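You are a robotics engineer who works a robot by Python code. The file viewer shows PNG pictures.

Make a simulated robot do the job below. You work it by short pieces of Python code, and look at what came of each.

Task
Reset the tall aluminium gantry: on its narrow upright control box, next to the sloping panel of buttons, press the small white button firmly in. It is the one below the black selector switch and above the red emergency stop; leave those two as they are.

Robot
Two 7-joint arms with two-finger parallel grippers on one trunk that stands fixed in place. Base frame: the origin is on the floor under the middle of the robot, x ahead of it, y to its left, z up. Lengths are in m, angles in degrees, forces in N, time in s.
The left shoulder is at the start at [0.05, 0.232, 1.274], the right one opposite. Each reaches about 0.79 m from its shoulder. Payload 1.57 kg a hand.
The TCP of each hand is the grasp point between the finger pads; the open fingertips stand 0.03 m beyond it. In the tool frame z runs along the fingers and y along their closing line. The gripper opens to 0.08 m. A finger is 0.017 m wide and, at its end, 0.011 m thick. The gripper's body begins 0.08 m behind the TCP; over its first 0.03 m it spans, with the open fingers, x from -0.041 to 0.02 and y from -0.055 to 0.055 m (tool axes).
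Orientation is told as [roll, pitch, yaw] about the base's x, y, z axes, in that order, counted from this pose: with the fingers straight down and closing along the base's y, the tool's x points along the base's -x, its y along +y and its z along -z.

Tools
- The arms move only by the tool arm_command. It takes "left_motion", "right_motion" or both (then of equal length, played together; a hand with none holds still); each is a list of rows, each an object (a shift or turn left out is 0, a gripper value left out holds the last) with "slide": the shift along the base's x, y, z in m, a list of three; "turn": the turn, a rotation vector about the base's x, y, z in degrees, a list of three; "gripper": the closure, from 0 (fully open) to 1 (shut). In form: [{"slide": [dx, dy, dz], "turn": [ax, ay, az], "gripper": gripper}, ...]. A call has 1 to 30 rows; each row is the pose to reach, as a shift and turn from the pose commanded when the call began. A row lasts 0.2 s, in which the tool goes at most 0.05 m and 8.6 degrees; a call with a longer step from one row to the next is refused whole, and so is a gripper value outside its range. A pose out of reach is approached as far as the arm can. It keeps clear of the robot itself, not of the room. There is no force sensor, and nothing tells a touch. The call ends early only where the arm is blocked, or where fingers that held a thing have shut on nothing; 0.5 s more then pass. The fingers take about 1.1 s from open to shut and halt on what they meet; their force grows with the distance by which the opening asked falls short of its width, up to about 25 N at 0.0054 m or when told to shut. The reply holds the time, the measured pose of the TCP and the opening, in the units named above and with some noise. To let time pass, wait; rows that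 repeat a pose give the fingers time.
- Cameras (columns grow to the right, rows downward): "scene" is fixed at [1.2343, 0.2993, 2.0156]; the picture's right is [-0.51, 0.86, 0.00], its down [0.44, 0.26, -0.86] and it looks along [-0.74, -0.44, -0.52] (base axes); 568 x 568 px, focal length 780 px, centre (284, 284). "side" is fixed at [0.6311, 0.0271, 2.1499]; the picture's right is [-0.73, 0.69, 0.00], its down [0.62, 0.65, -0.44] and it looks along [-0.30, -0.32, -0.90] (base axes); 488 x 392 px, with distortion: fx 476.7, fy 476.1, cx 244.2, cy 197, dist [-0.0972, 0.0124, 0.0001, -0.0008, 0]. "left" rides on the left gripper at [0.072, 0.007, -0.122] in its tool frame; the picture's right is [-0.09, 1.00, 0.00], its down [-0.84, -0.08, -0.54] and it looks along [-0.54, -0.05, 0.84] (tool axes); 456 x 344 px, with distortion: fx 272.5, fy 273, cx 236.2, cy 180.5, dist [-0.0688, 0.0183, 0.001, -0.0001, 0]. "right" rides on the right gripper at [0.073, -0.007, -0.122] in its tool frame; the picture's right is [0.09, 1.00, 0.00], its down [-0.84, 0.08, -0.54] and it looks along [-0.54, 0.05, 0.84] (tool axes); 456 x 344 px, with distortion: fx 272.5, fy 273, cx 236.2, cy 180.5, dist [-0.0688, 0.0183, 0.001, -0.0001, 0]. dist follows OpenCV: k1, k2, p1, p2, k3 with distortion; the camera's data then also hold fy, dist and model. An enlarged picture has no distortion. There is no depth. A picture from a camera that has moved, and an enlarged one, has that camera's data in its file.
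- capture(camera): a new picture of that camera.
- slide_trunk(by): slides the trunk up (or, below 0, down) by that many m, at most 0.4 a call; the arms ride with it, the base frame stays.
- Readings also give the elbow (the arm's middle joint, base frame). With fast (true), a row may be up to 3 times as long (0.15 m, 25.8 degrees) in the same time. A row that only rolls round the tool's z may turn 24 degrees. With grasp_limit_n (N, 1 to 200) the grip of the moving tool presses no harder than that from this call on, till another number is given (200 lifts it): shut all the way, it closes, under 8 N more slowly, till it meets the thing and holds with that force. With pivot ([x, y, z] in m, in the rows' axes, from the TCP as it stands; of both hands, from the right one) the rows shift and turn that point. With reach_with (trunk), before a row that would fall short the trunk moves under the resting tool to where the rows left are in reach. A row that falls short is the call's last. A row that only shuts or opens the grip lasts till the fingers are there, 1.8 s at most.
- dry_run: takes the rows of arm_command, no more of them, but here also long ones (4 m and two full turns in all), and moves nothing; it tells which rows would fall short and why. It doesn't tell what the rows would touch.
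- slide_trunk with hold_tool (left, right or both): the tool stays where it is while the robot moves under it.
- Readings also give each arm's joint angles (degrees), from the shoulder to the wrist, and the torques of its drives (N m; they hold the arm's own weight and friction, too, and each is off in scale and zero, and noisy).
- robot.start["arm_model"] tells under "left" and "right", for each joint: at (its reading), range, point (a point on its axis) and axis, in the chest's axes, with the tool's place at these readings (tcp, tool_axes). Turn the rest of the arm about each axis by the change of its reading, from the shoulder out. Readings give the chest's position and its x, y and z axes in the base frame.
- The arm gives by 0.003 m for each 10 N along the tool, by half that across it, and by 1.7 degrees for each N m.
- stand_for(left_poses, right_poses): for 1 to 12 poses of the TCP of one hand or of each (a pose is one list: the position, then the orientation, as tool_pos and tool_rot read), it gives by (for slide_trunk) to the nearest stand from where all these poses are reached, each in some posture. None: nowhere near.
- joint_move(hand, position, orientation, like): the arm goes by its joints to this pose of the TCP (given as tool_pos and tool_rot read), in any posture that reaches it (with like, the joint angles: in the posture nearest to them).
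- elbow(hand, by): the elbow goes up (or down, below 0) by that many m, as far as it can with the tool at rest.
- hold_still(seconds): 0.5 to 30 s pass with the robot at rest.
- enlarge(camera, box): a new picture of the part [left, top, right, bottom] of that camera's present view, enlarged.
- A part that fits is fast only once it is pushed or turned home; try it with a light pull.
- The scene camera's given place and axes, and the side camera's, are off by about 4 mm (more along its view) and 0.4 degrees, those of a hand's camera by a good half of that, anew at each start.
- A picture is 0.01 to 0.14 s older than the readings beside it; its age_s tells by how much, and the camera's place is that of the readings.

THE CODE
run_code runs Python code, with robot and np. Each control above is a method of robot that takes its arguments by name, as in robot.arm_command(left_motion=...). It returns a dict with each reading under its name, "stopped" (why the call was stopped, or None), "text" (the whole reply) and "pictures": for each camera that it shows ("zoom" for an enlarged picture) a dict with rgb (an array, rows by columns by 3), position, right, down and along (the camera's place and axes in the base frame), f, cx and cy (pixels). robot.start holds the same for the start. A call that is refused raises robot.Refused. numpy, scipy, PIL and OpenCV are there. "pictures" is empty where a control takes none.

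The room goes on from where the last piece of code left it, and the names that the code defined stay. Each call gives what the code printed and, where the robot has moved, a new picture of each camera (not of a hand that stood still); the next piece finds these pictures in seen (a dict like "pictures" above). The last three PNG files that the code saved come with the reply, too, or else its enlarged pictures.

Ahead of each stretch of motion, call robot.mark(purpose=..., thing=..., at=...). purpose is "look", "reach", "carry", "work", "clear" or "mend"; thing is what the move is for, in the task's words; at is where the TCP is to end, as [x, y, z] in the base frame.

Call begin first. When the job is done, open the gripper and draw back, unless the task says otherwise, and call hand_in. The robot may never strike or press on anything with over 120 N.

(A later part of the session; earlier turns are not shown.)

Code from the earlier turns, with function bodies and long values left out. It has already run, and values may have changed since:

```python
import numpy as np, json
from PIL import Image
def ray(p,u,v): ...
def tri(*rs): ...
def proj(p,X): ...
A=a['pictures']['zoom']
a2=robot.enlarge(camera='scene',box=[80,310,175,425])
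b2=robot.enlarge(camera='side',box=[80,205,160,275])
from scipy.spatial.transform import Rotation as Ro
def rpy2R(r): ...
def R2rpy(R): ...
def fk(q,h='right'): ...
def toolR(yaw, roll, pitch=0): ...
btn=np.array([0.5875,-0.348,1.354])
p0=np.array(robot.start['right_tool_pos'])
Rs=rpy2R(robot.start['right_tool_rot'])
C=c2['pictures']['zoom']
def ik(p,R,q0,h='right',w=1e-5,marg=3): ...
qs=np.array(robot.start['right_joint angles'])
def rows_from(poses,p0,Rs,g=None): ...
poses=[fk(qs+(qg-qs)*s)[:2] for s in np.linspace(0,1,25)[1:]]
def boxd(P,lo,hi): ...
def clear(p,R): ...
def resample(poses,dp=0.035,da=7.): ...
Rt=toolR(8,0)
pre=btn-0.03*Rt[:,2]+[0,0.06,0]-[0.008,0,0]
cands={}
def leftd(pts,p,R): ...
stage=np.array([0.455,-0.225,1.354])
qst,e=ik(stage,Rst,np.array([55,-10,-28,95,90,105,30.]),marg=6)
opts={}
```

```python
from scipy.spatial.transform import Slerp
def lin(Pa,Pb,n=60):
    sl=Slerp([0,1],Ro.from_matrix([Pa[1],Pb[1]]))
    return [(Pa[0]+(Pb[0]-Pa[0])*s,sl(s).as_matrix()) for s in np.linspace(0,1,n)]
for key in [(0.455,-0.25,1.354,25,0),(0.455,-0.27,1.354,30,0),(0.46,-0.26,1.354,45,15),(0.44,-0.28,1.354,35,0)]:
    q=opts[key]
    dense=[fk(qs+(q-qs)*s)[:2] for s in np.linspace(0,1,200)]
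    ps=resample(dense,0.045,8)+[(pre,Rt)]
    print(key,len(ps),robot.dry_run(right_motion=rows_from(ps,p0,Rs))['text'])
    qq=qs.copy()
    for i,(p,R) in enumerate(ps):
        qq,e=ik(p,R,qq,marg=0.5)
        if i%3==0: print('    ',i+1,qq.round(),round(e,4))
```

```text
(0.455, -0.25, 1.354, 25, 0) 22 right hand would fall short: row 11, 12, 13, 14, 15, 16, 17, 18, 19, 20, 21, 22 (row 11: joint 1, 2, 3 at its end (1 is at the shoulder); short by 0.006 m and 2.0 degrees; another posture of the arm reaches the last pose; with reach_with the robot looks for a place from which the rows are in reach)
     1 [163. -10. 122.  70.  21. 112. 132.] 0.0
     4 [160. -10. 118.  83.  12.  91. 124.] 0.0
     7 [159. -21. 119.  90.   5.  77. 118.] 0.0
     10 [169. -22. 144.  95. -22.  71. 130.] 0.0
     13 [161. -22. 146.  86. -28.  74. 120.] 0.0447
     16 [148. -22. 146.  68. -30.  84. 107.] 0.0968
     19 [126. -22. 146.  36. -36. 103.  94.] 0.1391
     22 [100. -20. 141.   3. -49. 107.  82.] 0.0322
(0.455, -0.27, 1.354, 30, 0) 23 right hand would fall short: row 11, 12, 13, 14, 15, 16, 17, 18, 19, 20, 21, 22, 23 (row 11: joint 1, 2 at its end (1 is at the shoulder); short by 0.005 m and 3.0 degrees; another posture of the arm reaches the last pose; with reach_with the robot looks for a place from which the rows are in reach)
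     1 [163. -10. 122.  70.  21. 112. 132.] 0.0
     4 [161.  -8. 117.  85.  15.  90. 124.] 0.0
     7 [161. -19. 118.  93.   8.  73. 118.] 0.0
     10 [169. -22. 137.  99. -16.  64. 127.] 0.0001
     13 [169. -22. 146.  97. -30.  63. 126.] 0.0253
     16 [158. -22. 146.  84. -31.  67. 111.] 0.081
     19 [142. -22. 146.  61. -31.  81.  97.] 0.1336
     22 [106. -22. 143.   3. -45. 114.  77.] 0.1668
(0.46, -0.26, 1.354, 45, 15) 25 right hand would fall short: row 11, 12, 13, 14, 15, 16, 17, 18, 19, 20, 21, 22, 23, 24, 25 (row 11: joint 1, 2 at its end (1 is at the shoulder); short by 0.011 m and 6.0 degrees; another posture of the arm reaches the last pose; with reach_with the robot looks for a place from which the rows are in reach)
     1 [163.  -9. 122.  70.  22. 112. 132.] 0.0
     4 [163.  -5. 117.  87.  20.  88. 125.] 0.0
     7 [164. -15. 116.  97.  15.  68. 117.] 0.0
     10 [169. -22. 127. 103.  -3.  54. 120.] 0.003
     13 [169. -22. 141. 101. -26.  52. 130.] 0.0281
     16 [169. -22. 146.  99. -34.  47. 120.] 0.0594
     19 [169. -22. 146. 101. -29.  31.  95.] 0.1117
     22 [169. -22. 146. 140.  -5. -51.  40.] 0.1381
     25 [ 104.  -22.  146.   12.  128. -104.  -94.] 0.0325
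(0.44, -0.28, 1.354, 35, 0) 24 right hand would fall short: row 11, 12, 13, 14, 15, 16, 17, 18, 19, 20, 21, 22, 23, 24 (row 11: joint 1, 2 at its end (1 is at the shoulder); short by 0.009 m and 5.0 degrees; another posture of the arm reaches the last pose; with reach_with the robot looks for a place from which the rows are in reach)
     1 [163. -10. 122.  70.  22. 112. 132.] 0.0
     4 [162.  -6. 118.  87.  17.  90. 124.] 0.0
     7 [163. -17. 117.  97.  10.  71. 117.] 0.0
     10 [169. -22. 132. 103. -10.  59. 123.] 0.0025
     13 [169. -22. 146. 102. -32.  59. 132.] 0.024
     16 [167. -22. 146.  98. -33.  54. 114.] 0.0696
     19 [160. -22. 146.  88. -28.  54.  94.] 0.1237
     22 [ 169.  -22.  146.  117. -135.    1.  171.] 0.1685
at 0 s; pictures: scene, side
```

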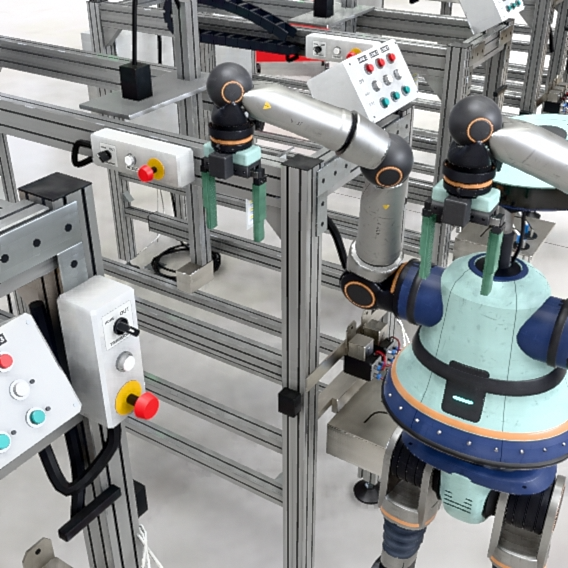

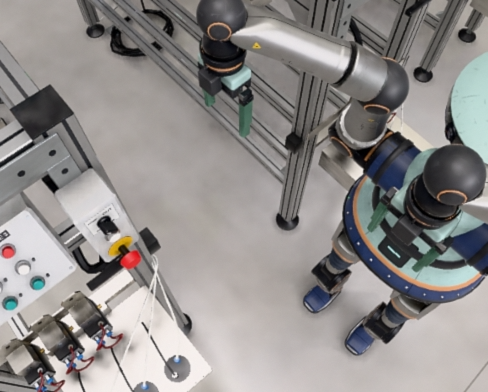

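```python
stage=np.array([0.455,-0.27,1.354]);qst=opts[(0.455,-0.27,1.354,30,0)]
robot.mark(purpose='reach',thing='small white button on the upright control box',at=[float(x) for x in stage])
try:
    r=robot.joint_move(hand='right',position=[float(x) for x in stage],orientation=[-120.,90.,0.],like=[float(x) for x in qst])
    print(r['text'])
except robot.Refused as ex: print('refused',ex)
```

```text
t: 8.7
left_tool_pos: [0.2845, 0.0042, 1.4801]
left_tool_rot: [-0.2, 0.0, 0.1]
left_grip_width: 0.0799
left_joint angles: [161.5, 0.2, -111.4, 56.4, -19.2, 115.4, -120.9]
left_joint torques: [6.81, 2.95, 1.22, -4.25, -0.03, 0.1, 0.02]
left_elbow: [0.1502, 0.2162, 1.5508]
right_tool_pos: [0.4543, -0.2697, 1.3546]
right_tool_rot: [29.2, 89.8, 148.9]
right_grip_width: 0.0802
right_joint angles: [155.2, 3.8, -146.5, 115.5, -101.7, 101.4, 133.5]
right_joint torques: [9.01, 1.61, 0.92, -3.32, -0.65, 0.61, -0.01]
right_elbow: [0.1902, -0.2413, 1.5324]
trunk travel left (down, up): [-0.443, 0.0]
chest position: [0.0002, 0.0005, 1.2743]
chest axes: [[1.0, 0.0, -0.0001], [0.0, 1.0, -0.0001], [0.0001, 0.0001, 1.0]]
at 9 s; pictures: scene, right, side
```

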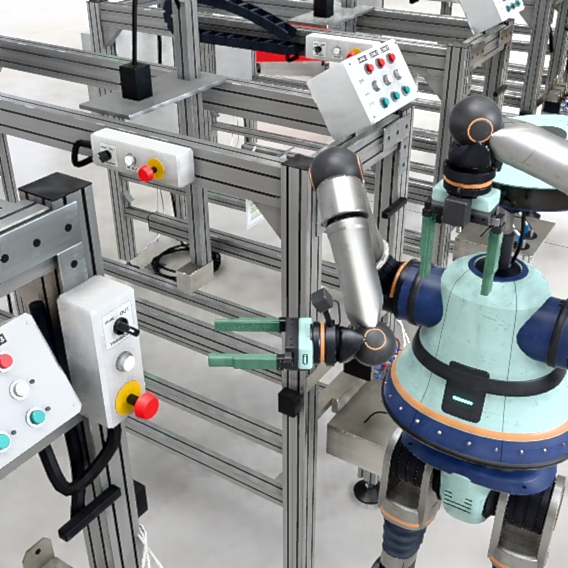

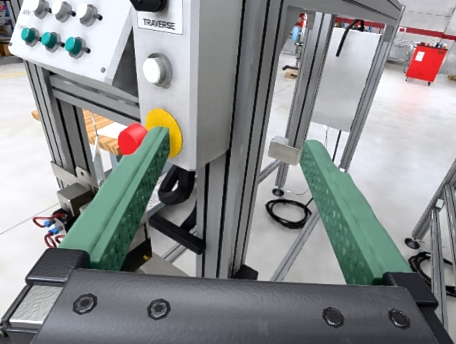

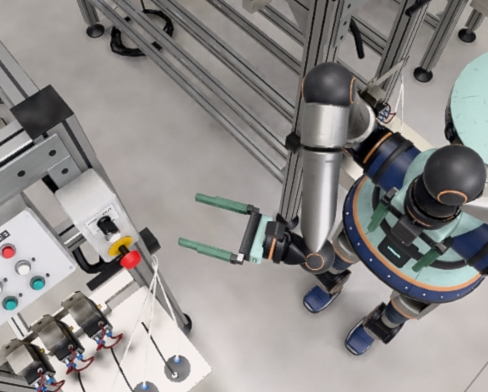

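```python
cur=r
Z1=robot.enlarge(camera='right',box=[105,25,215,108])['pictures']['zoom']
Z2=robot.enlarge(camera='scene',box=[195,295,295,395])['pictures']['zoom']
Z3=robot.enlarge(camera='side',box=[165,180,270,265])['pictures']['zoom']
H1=seen['right']
pc=stage.copy();Rc=toolR(30,0)
for yaw in (0,5,10,15,20):
    R=toolR(yaw,0);p=btn-0.03*R[:,2]
    ps=[(p+[0,0.06,0],R),(p+[0,0.03,0],R),(p+[0,-0.012,0],R)]
    print(yaw,robot.dry_run(right_motion=rows_from(ps,pc,Rc))['text'])
    q=np.array(cur['right_joint angles'])
    for pp,RR in ps:
        q,e=ik(pp,RR,q,marg=0.5);print('   ',q.round(),round(e,4),round(leftd(fk(q)[2],pp,RR),3))
```

```text
0 right hand would fall short: row 1 (row 1: joint 3, 6 at its end (1 is at the shoulder); short by 0.022 m and 5.0 degrees; another posture of the arm reaches the last pose; with reach_with the robot looks for a place from which the rows are in reach)
    [ 109.  -13. -146.   23. -117.  114.   93.] 0.0017 0.134
    [ 113.   -7. -146.   35. -116.  114.   98.] 0.0 0.141
    [ 116.   -0. -146.   42. -116.  112.  101.] 0.0 0.162
5 every row is in reach
    [ 117.   -8. -146.   43. -111.  114.  102.] 0.0 0.119
    [ 119.   -4. -146.   49. -112.  112.  105.] 0.0 0.135
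    [ 121.    2. -146.   54. -115.  110.  106.] 0.0 0.162
10 every row is in reach
    [ 123.   -6. -146.   54. -109.  111.  108.] 0.0 0.115
    [ 124.   -1. -146.   59. -111.  110.  109.] 0.0 0.134
    [ 125.    5. -146.   64. -115.  108.  110.] 0.0 0.161
15 every row is in reach
    [ 127.   -4. -146.   64. -109.  108.  112.] 0.0 0.111
    [ 128.    1. -146.   68. -112.  107.  113.] 0.0 0.13
    [ 129.    7. -146.   72. -116.  105.  113.] 0.0 0.161
20 every row is in reach
    [ 131.   -2. -146.   72. -109.  104.  115.] 0.0 0.108
    [ 132.    3. -146.   75. -113.  104.  115.] 0.0 0.131
    [ 132.   10. -146.   79. -118.  102.  115.] 0.0 0.164
at 9 s; pictures: scene, side, 049_zoom.png, 050_zoom.png, 051_zoom.png
```

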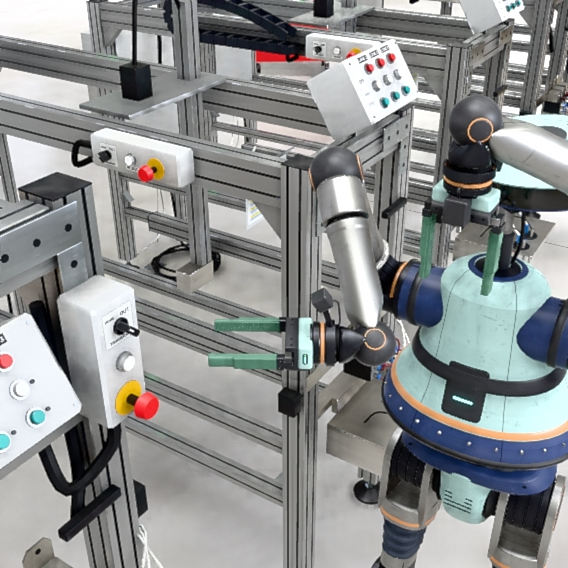

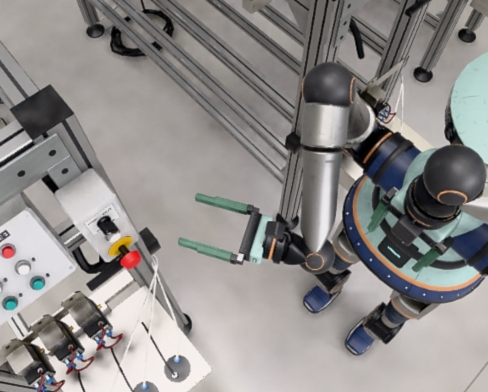

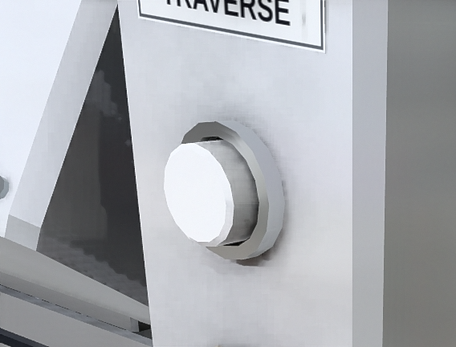

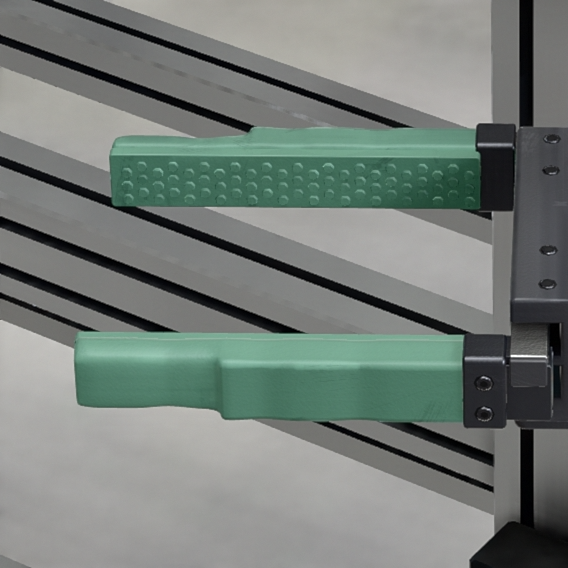

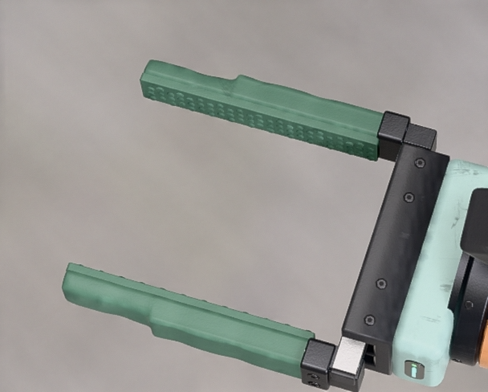

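```python
pm=np.array(cur['right_tool_pos']);Rm=rpy2R(cur['right_tool_rot'])
print(Rm)
# inner top / bottom fingertip corners
for sy in (1,-1):
  for sx in (1,-1):
    X=pm+Rm@[0.0085*sx,0.04*sy,0.03]
    print(sy,sx,X,proj(Z2,X),proj(Z3,X),proj(H1,X))
A2=a2['pictures']['zoom'];B2=b2['pictures']['zoom']
print(A2['f'],Z2['f'],B2['f'],Z3['f'],Z1['f'])
rA=ray(A2,292,264);rB=ray(B2,218,182);r1=ray(Z1,195,193)
print(tri(rA,rB),tri(rA,r1),tri(rB,r1),tri(rA,rB,r1),sep='\n')
```

```text
[[ 0.003  -0.8686  0.4955]
 [-0.0018 -0.4955 -0.8686]
 [ 1.      0.0017 -0.003 ]]
1 1 [ 0.4344 -0.3156  1.3631] [68.0717 95.7817] [135.8719  73.5385] [302.4619 137.1179]
1 -1 [ 0.4344 -0.3156  1.3461] [ 71.457  148.2073] [139.9814  91.8105] [296.672  161.5013]
-1 1 [ 0.5039 -0.276   1.3629] [ 35.2329 268.0685] [ 66.3659 252.2075] [170.3899 125.4007]
-1 -1 [ 0.5039 -0.2759  1.3459] [ 39.0766 322.3228] [ 71.8749 268.002 ] [171.2932 150.8973]
3853.9 4432.0 2623.7 2186.0 1070.6
(array([ 0.5874, -0.3482,  1.3533]), [0.0059, 0.0059])
(array([ 0.5901, -0.3402,  1.3653]), [0.0082, 0.0082])
(array([ 0.5904, -0.3463,  1.3709]), [0.0007, 0.0007])
(array([ 0.5906, -0.3434,  1.3656]), [0.0102, 0.0044, 0.0065])
at 9 s; pictures: none, as the robot has not moved
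```

```python
for L in (0.03,0.027):
    X1=pm+Rm@[0.0085,0.04,L];X2=pm+Rm@[-0.0085,0.04,L];X3=pm+Rm@[0.0085,-0.04,L]
    oA=np.array([np.array(o)-proj(Z2,X) for o,X in [((110,155),X1),((112,206),X2),((77,333),X3)]])
    oB=np.array([np.array(o)-proj(Z3,X) for o,X in [((141,80),X1),((144,96),X2),((67,264),X3)]])
    print(oA,oB,proj(H1,X1),proj(H1,X3))
    oA=oA.mean(0)*A2['f']/Z2['f'];oB=oB.mean(0)*B2['f']/Z3['f']
    rA=ray(A2,292-oA[0],264-oA[1]);rB=ray(B2,218-oB[0],182-oB[1])
    print(tri(rA,rB),tri(rA,r1),tri(rB,r1),tri(rA,rB,r1),sep='\n')
    print('red',tri(ray(A2,394-oA[0],488-oA[1]),ray(B2,321-oB[0],318-oB[1]),ray(C,314,247)))
btn=tri(rA,rB,r1)[0]
Rp=toolR(8,0)
pre=btn-0.03*Rp[:,2]+[0,0.035,0]
c1=pc+[0.05,0.025,0.005];c2_=pre+[-0.005,0.04,0]
sl=Slerp([0,1],Ro.from_matrix([Rc,Rp]))
N=11;ps=[];g=[]
for i in range(1,N+1):
    u=i/N;s=0.5*u+0.5*(3*u*u-2*u**3)
    p=(1-s)**3*pc+3*s*(1-s)**2*c1+3*s*s*(1-s)*c2_+s**3*pre
    R=sl(min(1,s*1.05)).as_matrix();ps.append((p,R));g.append(min(1,i/5))
    print(p,p+0.03*R[:,2],g[-1])
rows=rows_from(ps,pc,Rc,g)
print(robot.dry_run(right_motion=rows)['text'])
```

```text
[[41.9283 59.2183]
 [40.543  57.7927]
 [41.7671 64.9315]] [[ 5.1281  6.4615]
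 [ 4.0186  4.1895]
 [ 0.6341 11.7925]] [302.4619 137.1179] [170.3899 125.4007]
(array([ 0.5899, -0.3494,  1.3705]), [0.0002, 0.0002])
(array([ 0.5912, -0.3483,  1.3712]), [0.0005, 0.0005])
(array([ 0.5904, -0.3482,  1.3712]), [0.0008, 0.0008])
(array([ 0.5906, -0.3485,  1.3712]), [0.0004, 0.0008, 0.0009])
red (array([ 0.5909, -0.3161,  1.304 ]), [0.0028, 0.0018, 0.0042])
[[30.8241 59.1264]
 [29.5196 57.699 ]
 [29.9895 64.8255]] [[-1.938   4.5132]
 [-2.9278  2.2667]
 [-6.6795  9.6844]] [303.47   139.1532] [169.3168 127.2928]
(array([ 0.5885, -0.347 ,  1.3705]), [0.0003, 0.0003])
(array([ 0.5895, -0.3463,  1.3714]), [0.0001, 0.0001])
(array([ 0.5886, -0.3459,  1.3716]), [0.0003, 0.0003])
(array([ 0.589 , -0.3463,  1.3713]), [0.0004, 0.0006, 0.0003])
red (array([ 0.5896, -0.3146,  1.3039]), [0.0021, 0.001, 0.0024])
[ 0.4638 -0.2659  1.3549] [ 0.4782 -0.2923  1.3549] 0.2
[ 0.4763 -0.2611  1.3564] [ 0.4899 -0.2879  1.3564] 0.4
[ 0.4919 -0.2565  1.3583] [ 0.5044 -0.2838  1.3583] 0.6
[ 0.5096 -0.253   1.3607] [ 0.521  -0.2808  1.3607] 0.8
[ 0.5279 -0.2514  1.3633] [ 0.538  -0.2796  1.3633] 1
[ 0.5452 -0.2521  1.3658] [ 0.5541 -0.2807  1.3658] 1
[ 0.5602 -0.2553  1.368 ] [ 0.5677 -0.2843  1.368 ] 1
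[ 0.5717 -0.2607  1.3697] [ 0.578  -0.2901  1.3697] 1
[ 0.5792 -0.2677  1.3707] [ 0.5844 -0.2973  1.3707] 1
[ 0.5833 -0.2751  1.3712] [ 0.5876 -0.3048  1.3712] 1
[ 0.5848 -0.2816  1.3713] [ 0.589  -0.3113  1.3713] 1
every row is in reach
at 9 s; pictures: scene, side
```

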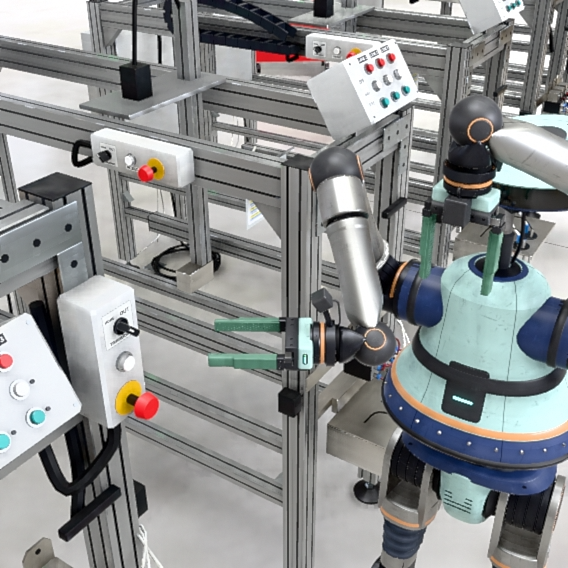

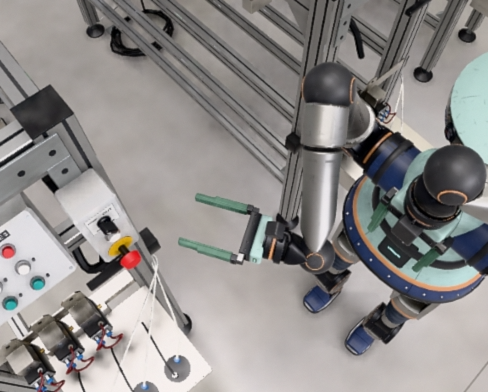

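```python
rows=rows_from(ps,pc,Rc,[1]*N)
robot.mark(purpose='reach',thing='small white button on the upright control box',at=[float(x) for x in pre])
cur=robot.arm_command(right_motion=rows);print(cur['text'])
Z4=robot.enlarge(camera='right',box=[170,60,310,165])['pictures']['zoom']
Z5=robot.enlarge(camera='scene',box=[90,315,200,425])['pictures']['zoom']
Z6=robot.enlarge(camera='side',box=[85,210,175,282])['pictures']['zoom']
```

```text
t: 11.4
left_tool_pos: [0.2843, 0.0038, 1.4798]
left_tool_rot: [-0.1, 0.0, 0.1]
left_grip_width: 0.0799
left_joint angles: [161.5, 0.3, -111.4, 56.8, -19.2, 115.1, -120.8]
left_joint torques: [6.94, 3.93, 1.17, -4.14, -0.05, 0.09, 0.04]
left_elbow: [0.1508, 0.2114, 1.552]
right_tool_pos: [0.5861, -0.2811, 1.3706]
right_tool_rot: [36.9, 89.9, 135.0]
right_grip_width: 0.0
right_joint angles: [122.4, -3.2, -145.3, 51.5, -112.8, 110.9, 103.8]
right_joint torques: [14.21, 1.74, 0.85, -3.59, -0.81, 0.22, 0.06]
right_elbow: [0.3079, -0.2035, 1.4166]
right joints allow a turn about the tool's z of: [70.0, -270.0]
trunk travel left (down, up): [-0.443, 0.0]
chest position: [-0.0005, -0.0001, 1.2743]
chest axes: [[1.0, 0.0, 0.0], [0.0, 1.0, 0.0001], [0.0, -0.0001, 1.0]]
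at 11 s; pictures: scene, right, side, 061_zoom.png, 062_zoom.png, 063_zoom.png
```

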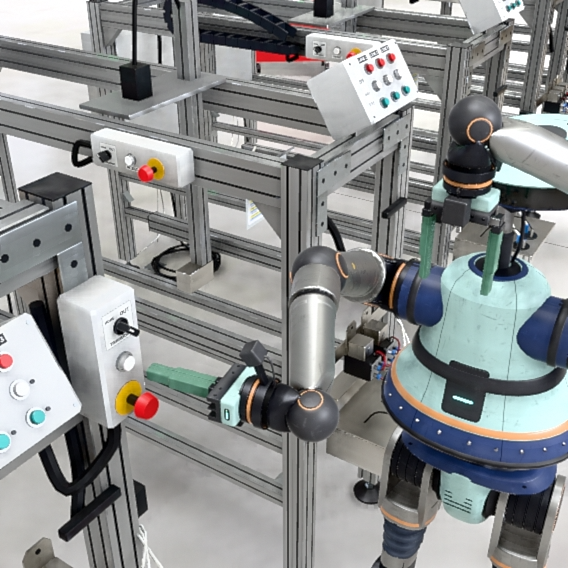

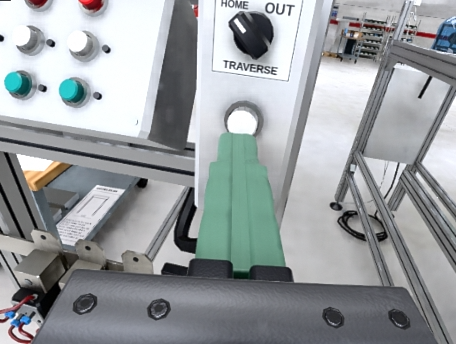

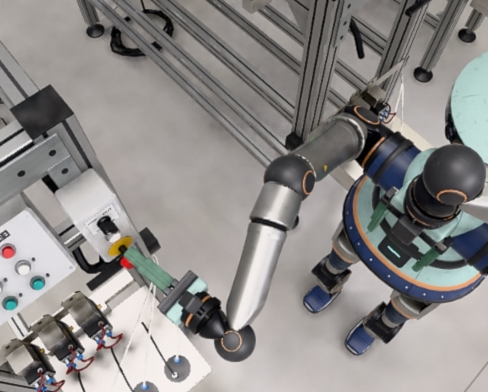

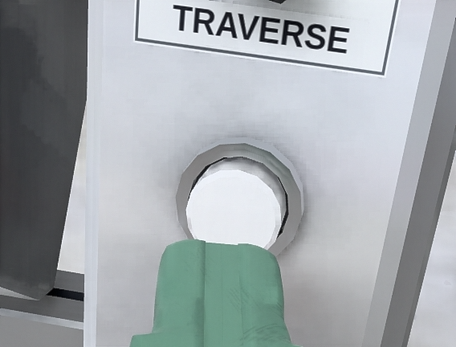

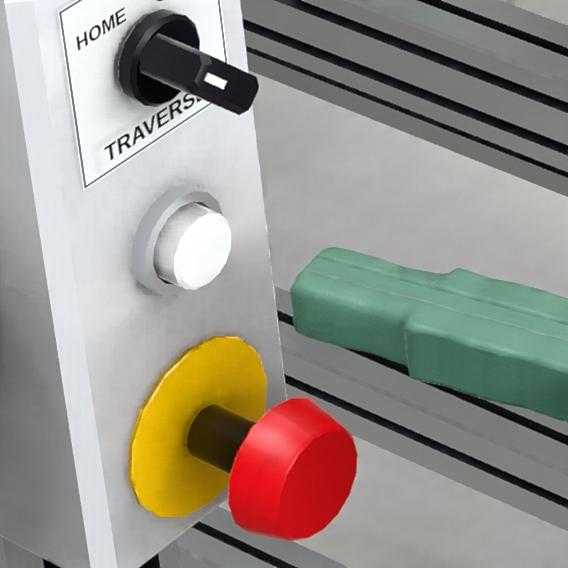

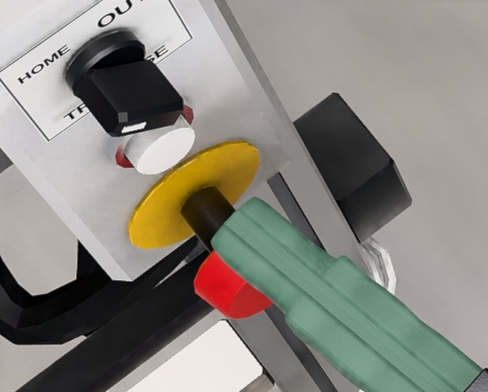

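```python
r4=ray(Z4,234,212)
print(tri(r1,r4),tri(rA,rB,r1,r4))
pm=np.array(cur['right_tool_pos']);Rm=rpy2R(cur['right_tool_rot'])
for L in (0.03,0.027,0.025):
    X=pm+Rm@[0.0085,0,L]
    print(L,X,proj(Z4,X),proj(Z5,X)+oA*Z5['f']/A2['f'],proj(Z6,X)+oB*Z6['f']/B2['f'])
def plane(r,ax,v): o,d=r;return o+d*(v-o[ax])/d[ax]
print('cap w',plane(ray(Z4,186,212),1,-0.3463),plane(ray(Z4,282,212),1,-0.3463))
print('bezel',tri(ray(Z1,224,190),ray(Z4,238,202),ray(A2,277-oA[0],258-oA[1])))
print('label corner',tri(ray(Z1,325,52),ray(Z4,385,75)))
print('label corner L',tri(ray(Z1,139,16),ray(Z4,135,41)))
```

```text
(array([ 0.5891, -0.3462,  1.3721]), [0.0007, 0.0007]) (array([ 0.589 , -0.3462,  1.3718]), [0.0006, 0.0006, 0.0005, 0.0009])
0.03 [ 0.5903 -0.3108  1.3791] [207.6466 245.647 ] [299.467  268.6758] [221.1988 220.5898]
0.027 [ 0.5899 -0.3078  1.3791] [207.5435 252.1184] [309.2161 271.263 ] [227.8672 226.096 ]
0.025 [ 0.5896 -0.3059  1.3791] [207.4729 256.5467] [315.7255 272.9905] [232.3202 229.773 ]
cap w [ 0.5999 -0.3463  1.3712] [ 0.5783 -0.3463  1.3743]
bezel (array([ 0.5886, -0.3535,  1.3715]), [0.0007, 0.0011, 0.0012])
label corner (array([ 0.5609, -0.3576,  1.4033]), [0.0005, 0.0005])
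label corner L (array([ 0.6161, -0.3593,  1.4035]), [0.0003, 0.0003])
at 11 s; pictures: none, as the robot has not moved
```

```python
ds=[0.010,0.021,0.030,0.035,0.039,0.043,0.046,0.046,0.046]
rows=[{'slide':[0.0005,-d,0.0005]} for d in ds]
robot.mark(purpose='work',thing='small white button on the upright control box',at=[float(x) for x in pre+[0.0005,-0.046,0.0005]])
cur=robot.arm_command(right_motion=rows);print(cur['text']);print('aim',pre+[0.0005,-0.046,0.0005])
Z7=robot.enlarge(camera='right',box=[170,90,310,195])['pictures']['zoom']
Z8=robot.enlarge(camera='scene',box=[90,315,200,425])['pictures']['zoom']
Z9=robot.enlarge(camera='side',box=[85,210,175,282])['pictures']['zoom']
```

```text
t: 13.2
left_tool_pos: [0.2846, 0.0056, 1.4801]
left_tool_rot: [-0.2, 0.0, 0.1]
left_grip_width: 0.0799
left_joint angles: [161.5, 0.2, -111.3, 56.4, -19.2, 115.3, -120.9]
left_joint torques: [6.84, 3.07, 1.21, -4.08, -0.05, 0.07, 0.04]
left_elbow: [0.1488, 0.2152, 1.5521]
right_tool_pos: [0.5845, -0.3226, 1.3718]
right_tool_rot: [110.8, 89.9, -151.0]
right_grip_width: 0.0
right_joint angles: [122.6, 5.2, -139.8, 57.1, -121.4, 111.3, 103.7]
right_joint torques: [13.23, 5.65, 0.13, -4.61, -0.65, 0.26, 0.02]
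right_elbow: [0.3074, -0.2479, 1.418]
right joints allow a turn about the tool's z of: [70.0, -270.0]
trunk travel left (down, up): [-0.443, 0.0]
chest position: [-0.0004, 0.0018, 1.2735]
chest axes: [[1.0, 0.0, 0.0001], [0.0, 1.0, -0.0015], [-0.0001, 0.0015, 1.0]]
aim [ 0.5853 -0.3276  1.3718]
at 13 s; pictures: scene, right, side, 066_zoom.png, 067_zoom.png, 068_zoom.png
```

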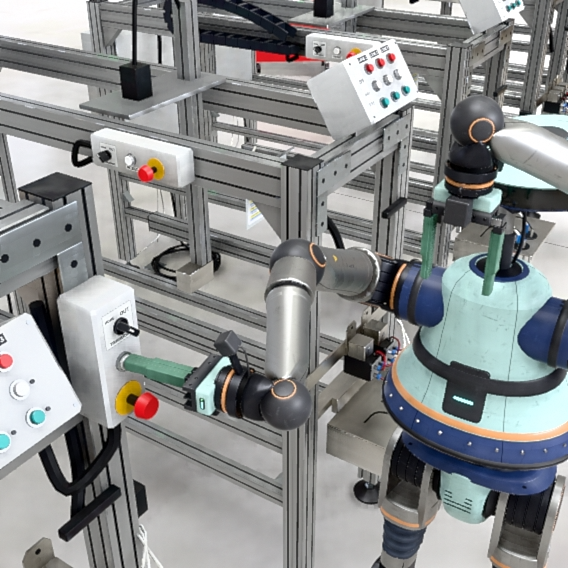

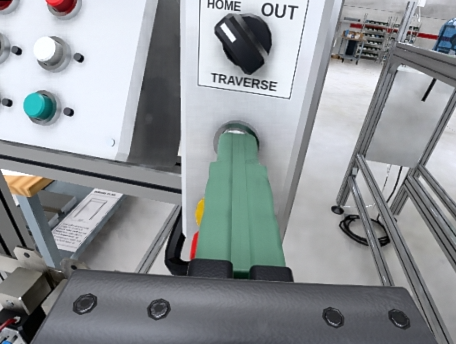

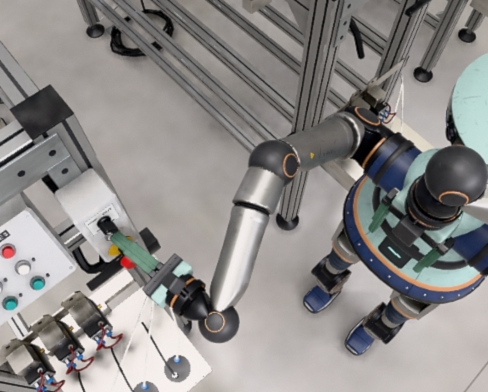

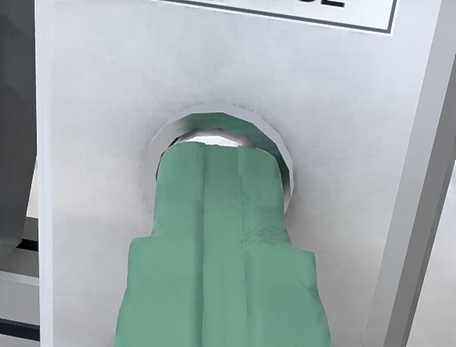

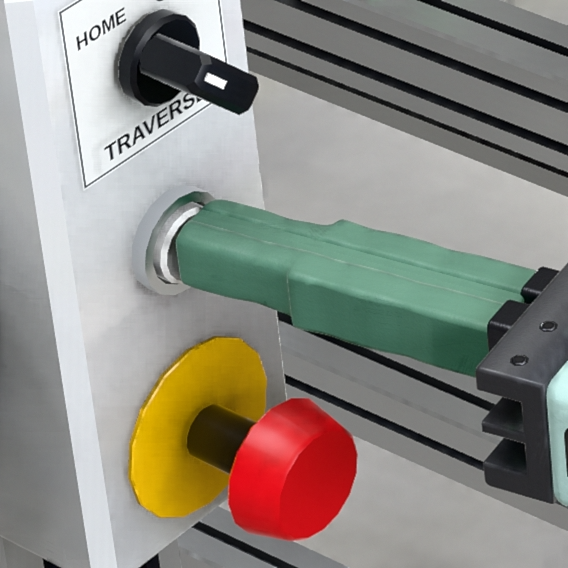

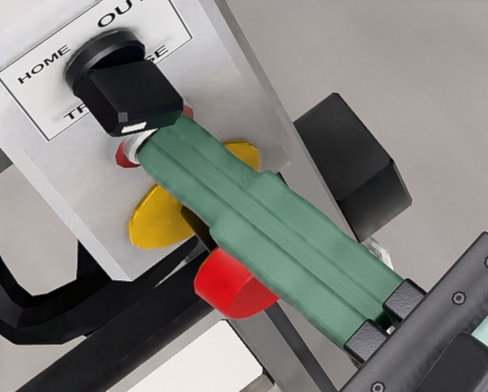

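```python
robot.mark(purpose='work',thing='small white button on the upright control box',at=[0.5853,-0.324,1.3718])
cur=robot.arm_command(right_motion=[{'slide':[0,-0.002,0]},{'slide':[0,-0.004,0]}]);print(cur['text'])
Z10=robot.enlarge(camera='scene',box=[90,315,200,425])['pictures']['zoom']
im=np.hstack([z['rgb'][165:320,115:270] for z in (Z5,Z8,Z10)])
Image.fromarray(im).resize((im.shape[1]*3,im.shape[0]*3),Image.LANCZOS).save('cmp.png')
```

```text
t: 13.8
left_tool_pos: [0.2838, 0.0058, 1.48]
left_tool_rot: [-0.3, -0.1, -0.1]
left_grip_width: 0.0799
left_joint angles: [161.5, 0.2, -111.3, 56.4, -19.2, 115.4, -120.9]
left_joint torques: [6.99, 3.31, 1.21, -4.43, -0.04, 0.15, 0.03]
left_elbow: [0.1488, 0.2152, 1.5521]
right_tool_pos: [0.5845, -0.323, 1.3719]
right_tool_rot: [64.7, 89.8, 163.0]
right_grip_width: 0.0
right_joint angles: [122.8, 5.5, -139.8, 57.5, -121.4, 111.2, 103.8]
right_joint torques: [14.46, 7.53, -1.17, -6.18, -1.14, 0.32, -0.04]
right_elbow: [0.3097, -0.2471, 1.4192]
right joints allow a turn about the tool's z of: [70.0, -270.0]
trunk travel left (down, up): [-0.443, 0.0]
chest position: [-0.0014, 0.0013, 1.2734]
chest axes: [[1.0, 0.0, 0.0], [0.0, 1.0, -0.0023], [0.0, 0.0023, 1.0]]
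at 14 s; pictures: scene, right, side, cmp.png
```

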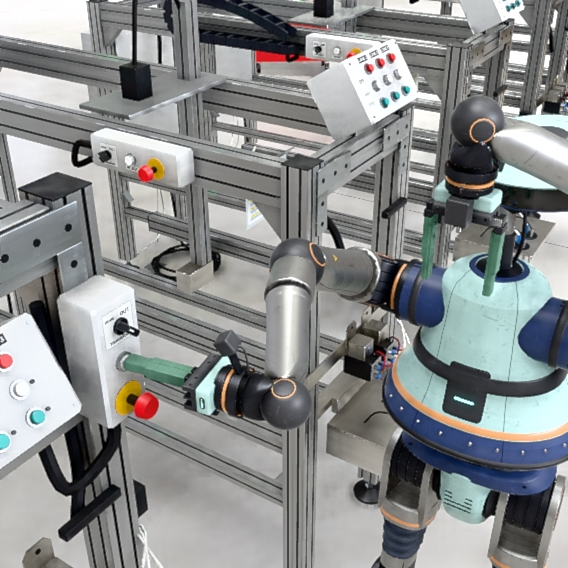

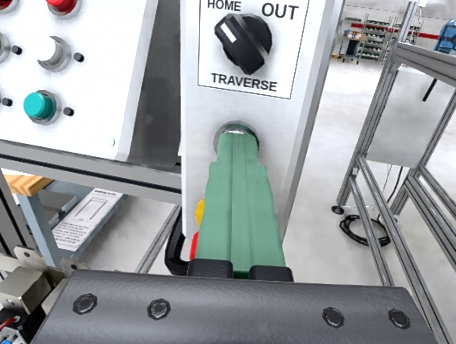

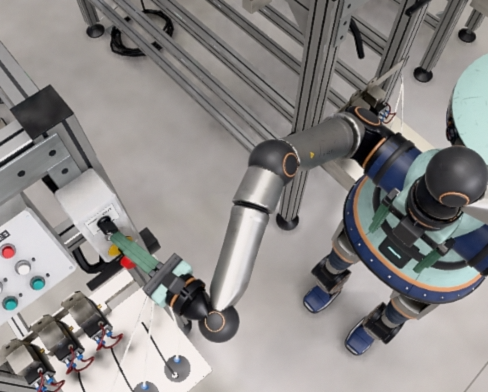

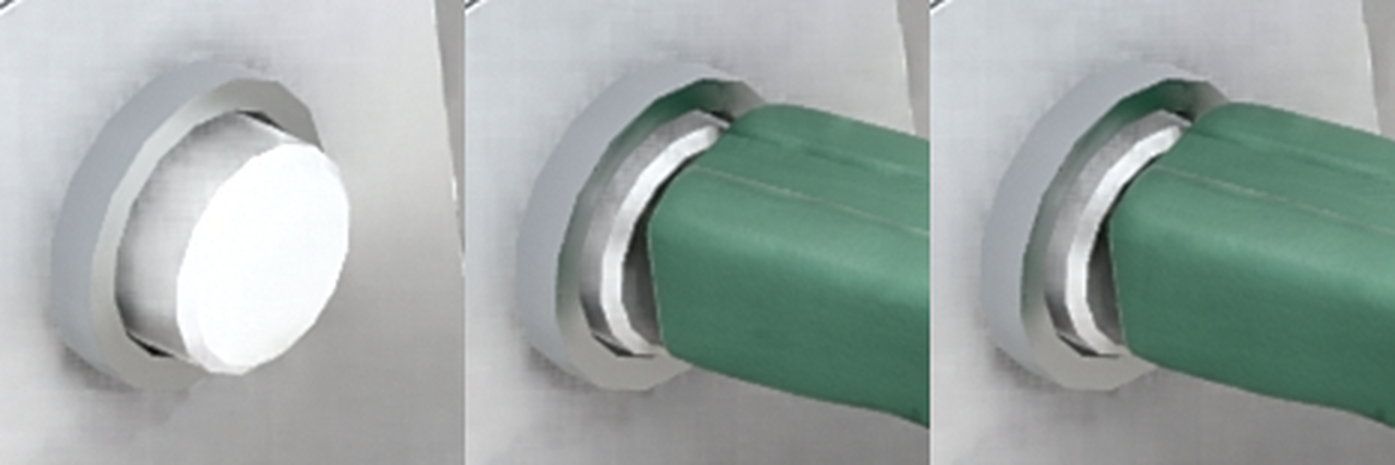

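```python
pcmd=pre+[0.0005,-0.050,0.0005]
spec=[(0,0.012,0,1),(0,0.034,0,1),(-0.002,0.060,1,1),(-0.008,0.085,3,0),(-0.016,0.103,6,0),(-0.024,0.115,9,0),(-0.030,0.122,11,0),(-0.032,0.125,12,0)]
rows=[{'slide':[x,y,0],'turn':[0,0,t],'gripper':g} for x,y,t,g in spec]
t=robot.dry_run(right_motion=rows)['text'];print(t)
q,e=ik(pcmd+[-0.032,0.125,0],toolR(20,0),np.array(cur['right_joint angles']),marg=0.5);p,R,pts=fk(q);ld=leftd(pts,p,R);print(q.round(),e,ld)
if 'every row is in reach' in t and ld>0.075:
    robot.mark(purpose='clear',thing='small white button on the upright control box',at=[float(x) for x in pcmd+[-0.032,0.125,0]])
    cur=robot.arm_command(right_motion=rows);print(cur['text'])
    Z11=robot.enlarge(camera='scene',box=[50,270,190,440])['pictures']['zoom']
    Image.fromarray(np.hstack([A['rgb'],Z11['rgb']])).save('after.png')
```

```text
every row is in reach
[ 130.   -4. -136.   71. -113.  114.  112.] 1.0402450876905222e-06 0.07745679990256776
t: 15.8
left_tool_pos: [0.284, 0.0035, 1.4807]
left_tool_rot: [-0.2, -0.1, -0.1]
left_grip_width: 0.0799
left_joint angles: [161.5, 0.3, -111.3, 56.7, -19.2, 115.2, -120.8]
left_joint torques: [7.11, 3.29, 1.23, -4.2, -0.04, 0.09, 0.04]
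left_elbow: [0.1497, 0.216, 1.5507]
right_tool_pos: [0.5537, -0.2072, 1.3719]
right_tool_rot: [-173.6, 89.9, -63.8]
right_grip_width: 0.0799
right_joint angles: [128.7, -2.7, -133.8, 70.5, -115.7, 115.9, 110.8]
right_joint torques: [12.32, 1.89, 2.16, -3.77, -0.69, 0.36, -0.02]
right_elbow: [0.2882, -0.2047, 1.4445]
right joints allow a turn about the tool's z of: [60.0, -280.0]
trunk travel left (down, up): [-0.443, 0.0]
chest position: [0.0, -0.0002, 1.2744]
chest axes: [[1.0, 0.0, 0.0], [0.0, 1.0, -0.0001], [0.0, 0.0001, 1.0]]
at 16 s; pictures: scene, right, side, after.png
```

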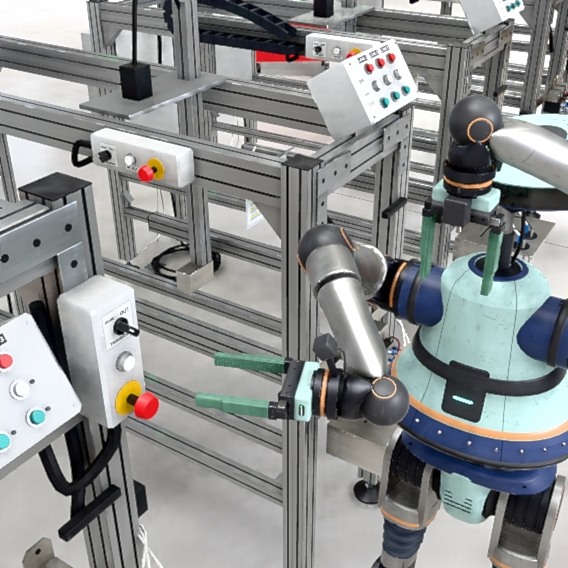

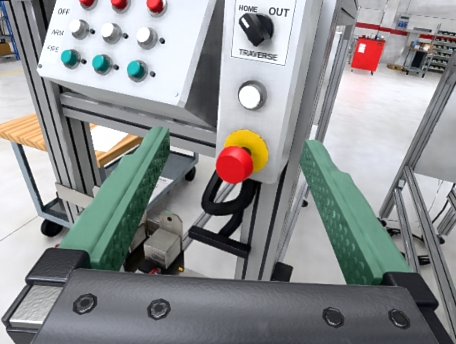

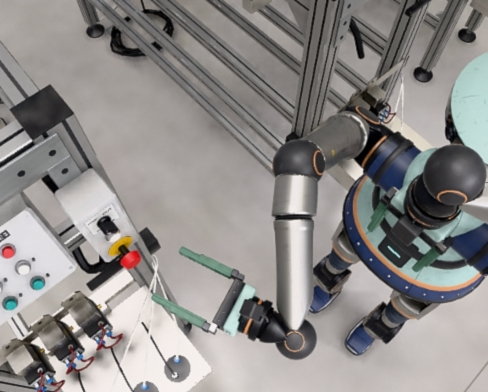

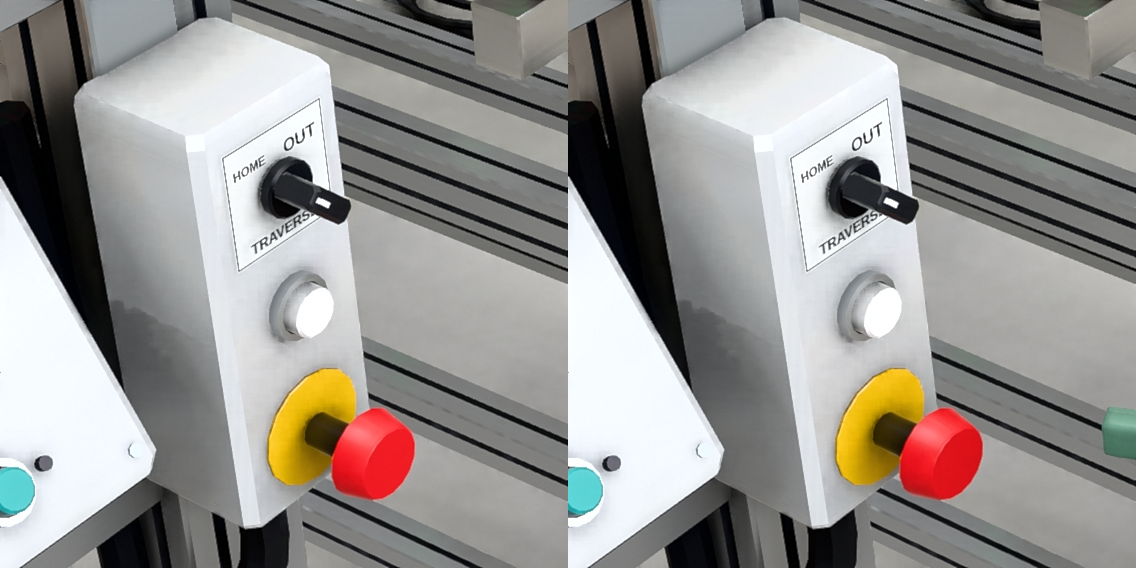

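Request:
hand_in()

```text
Handed in.
```

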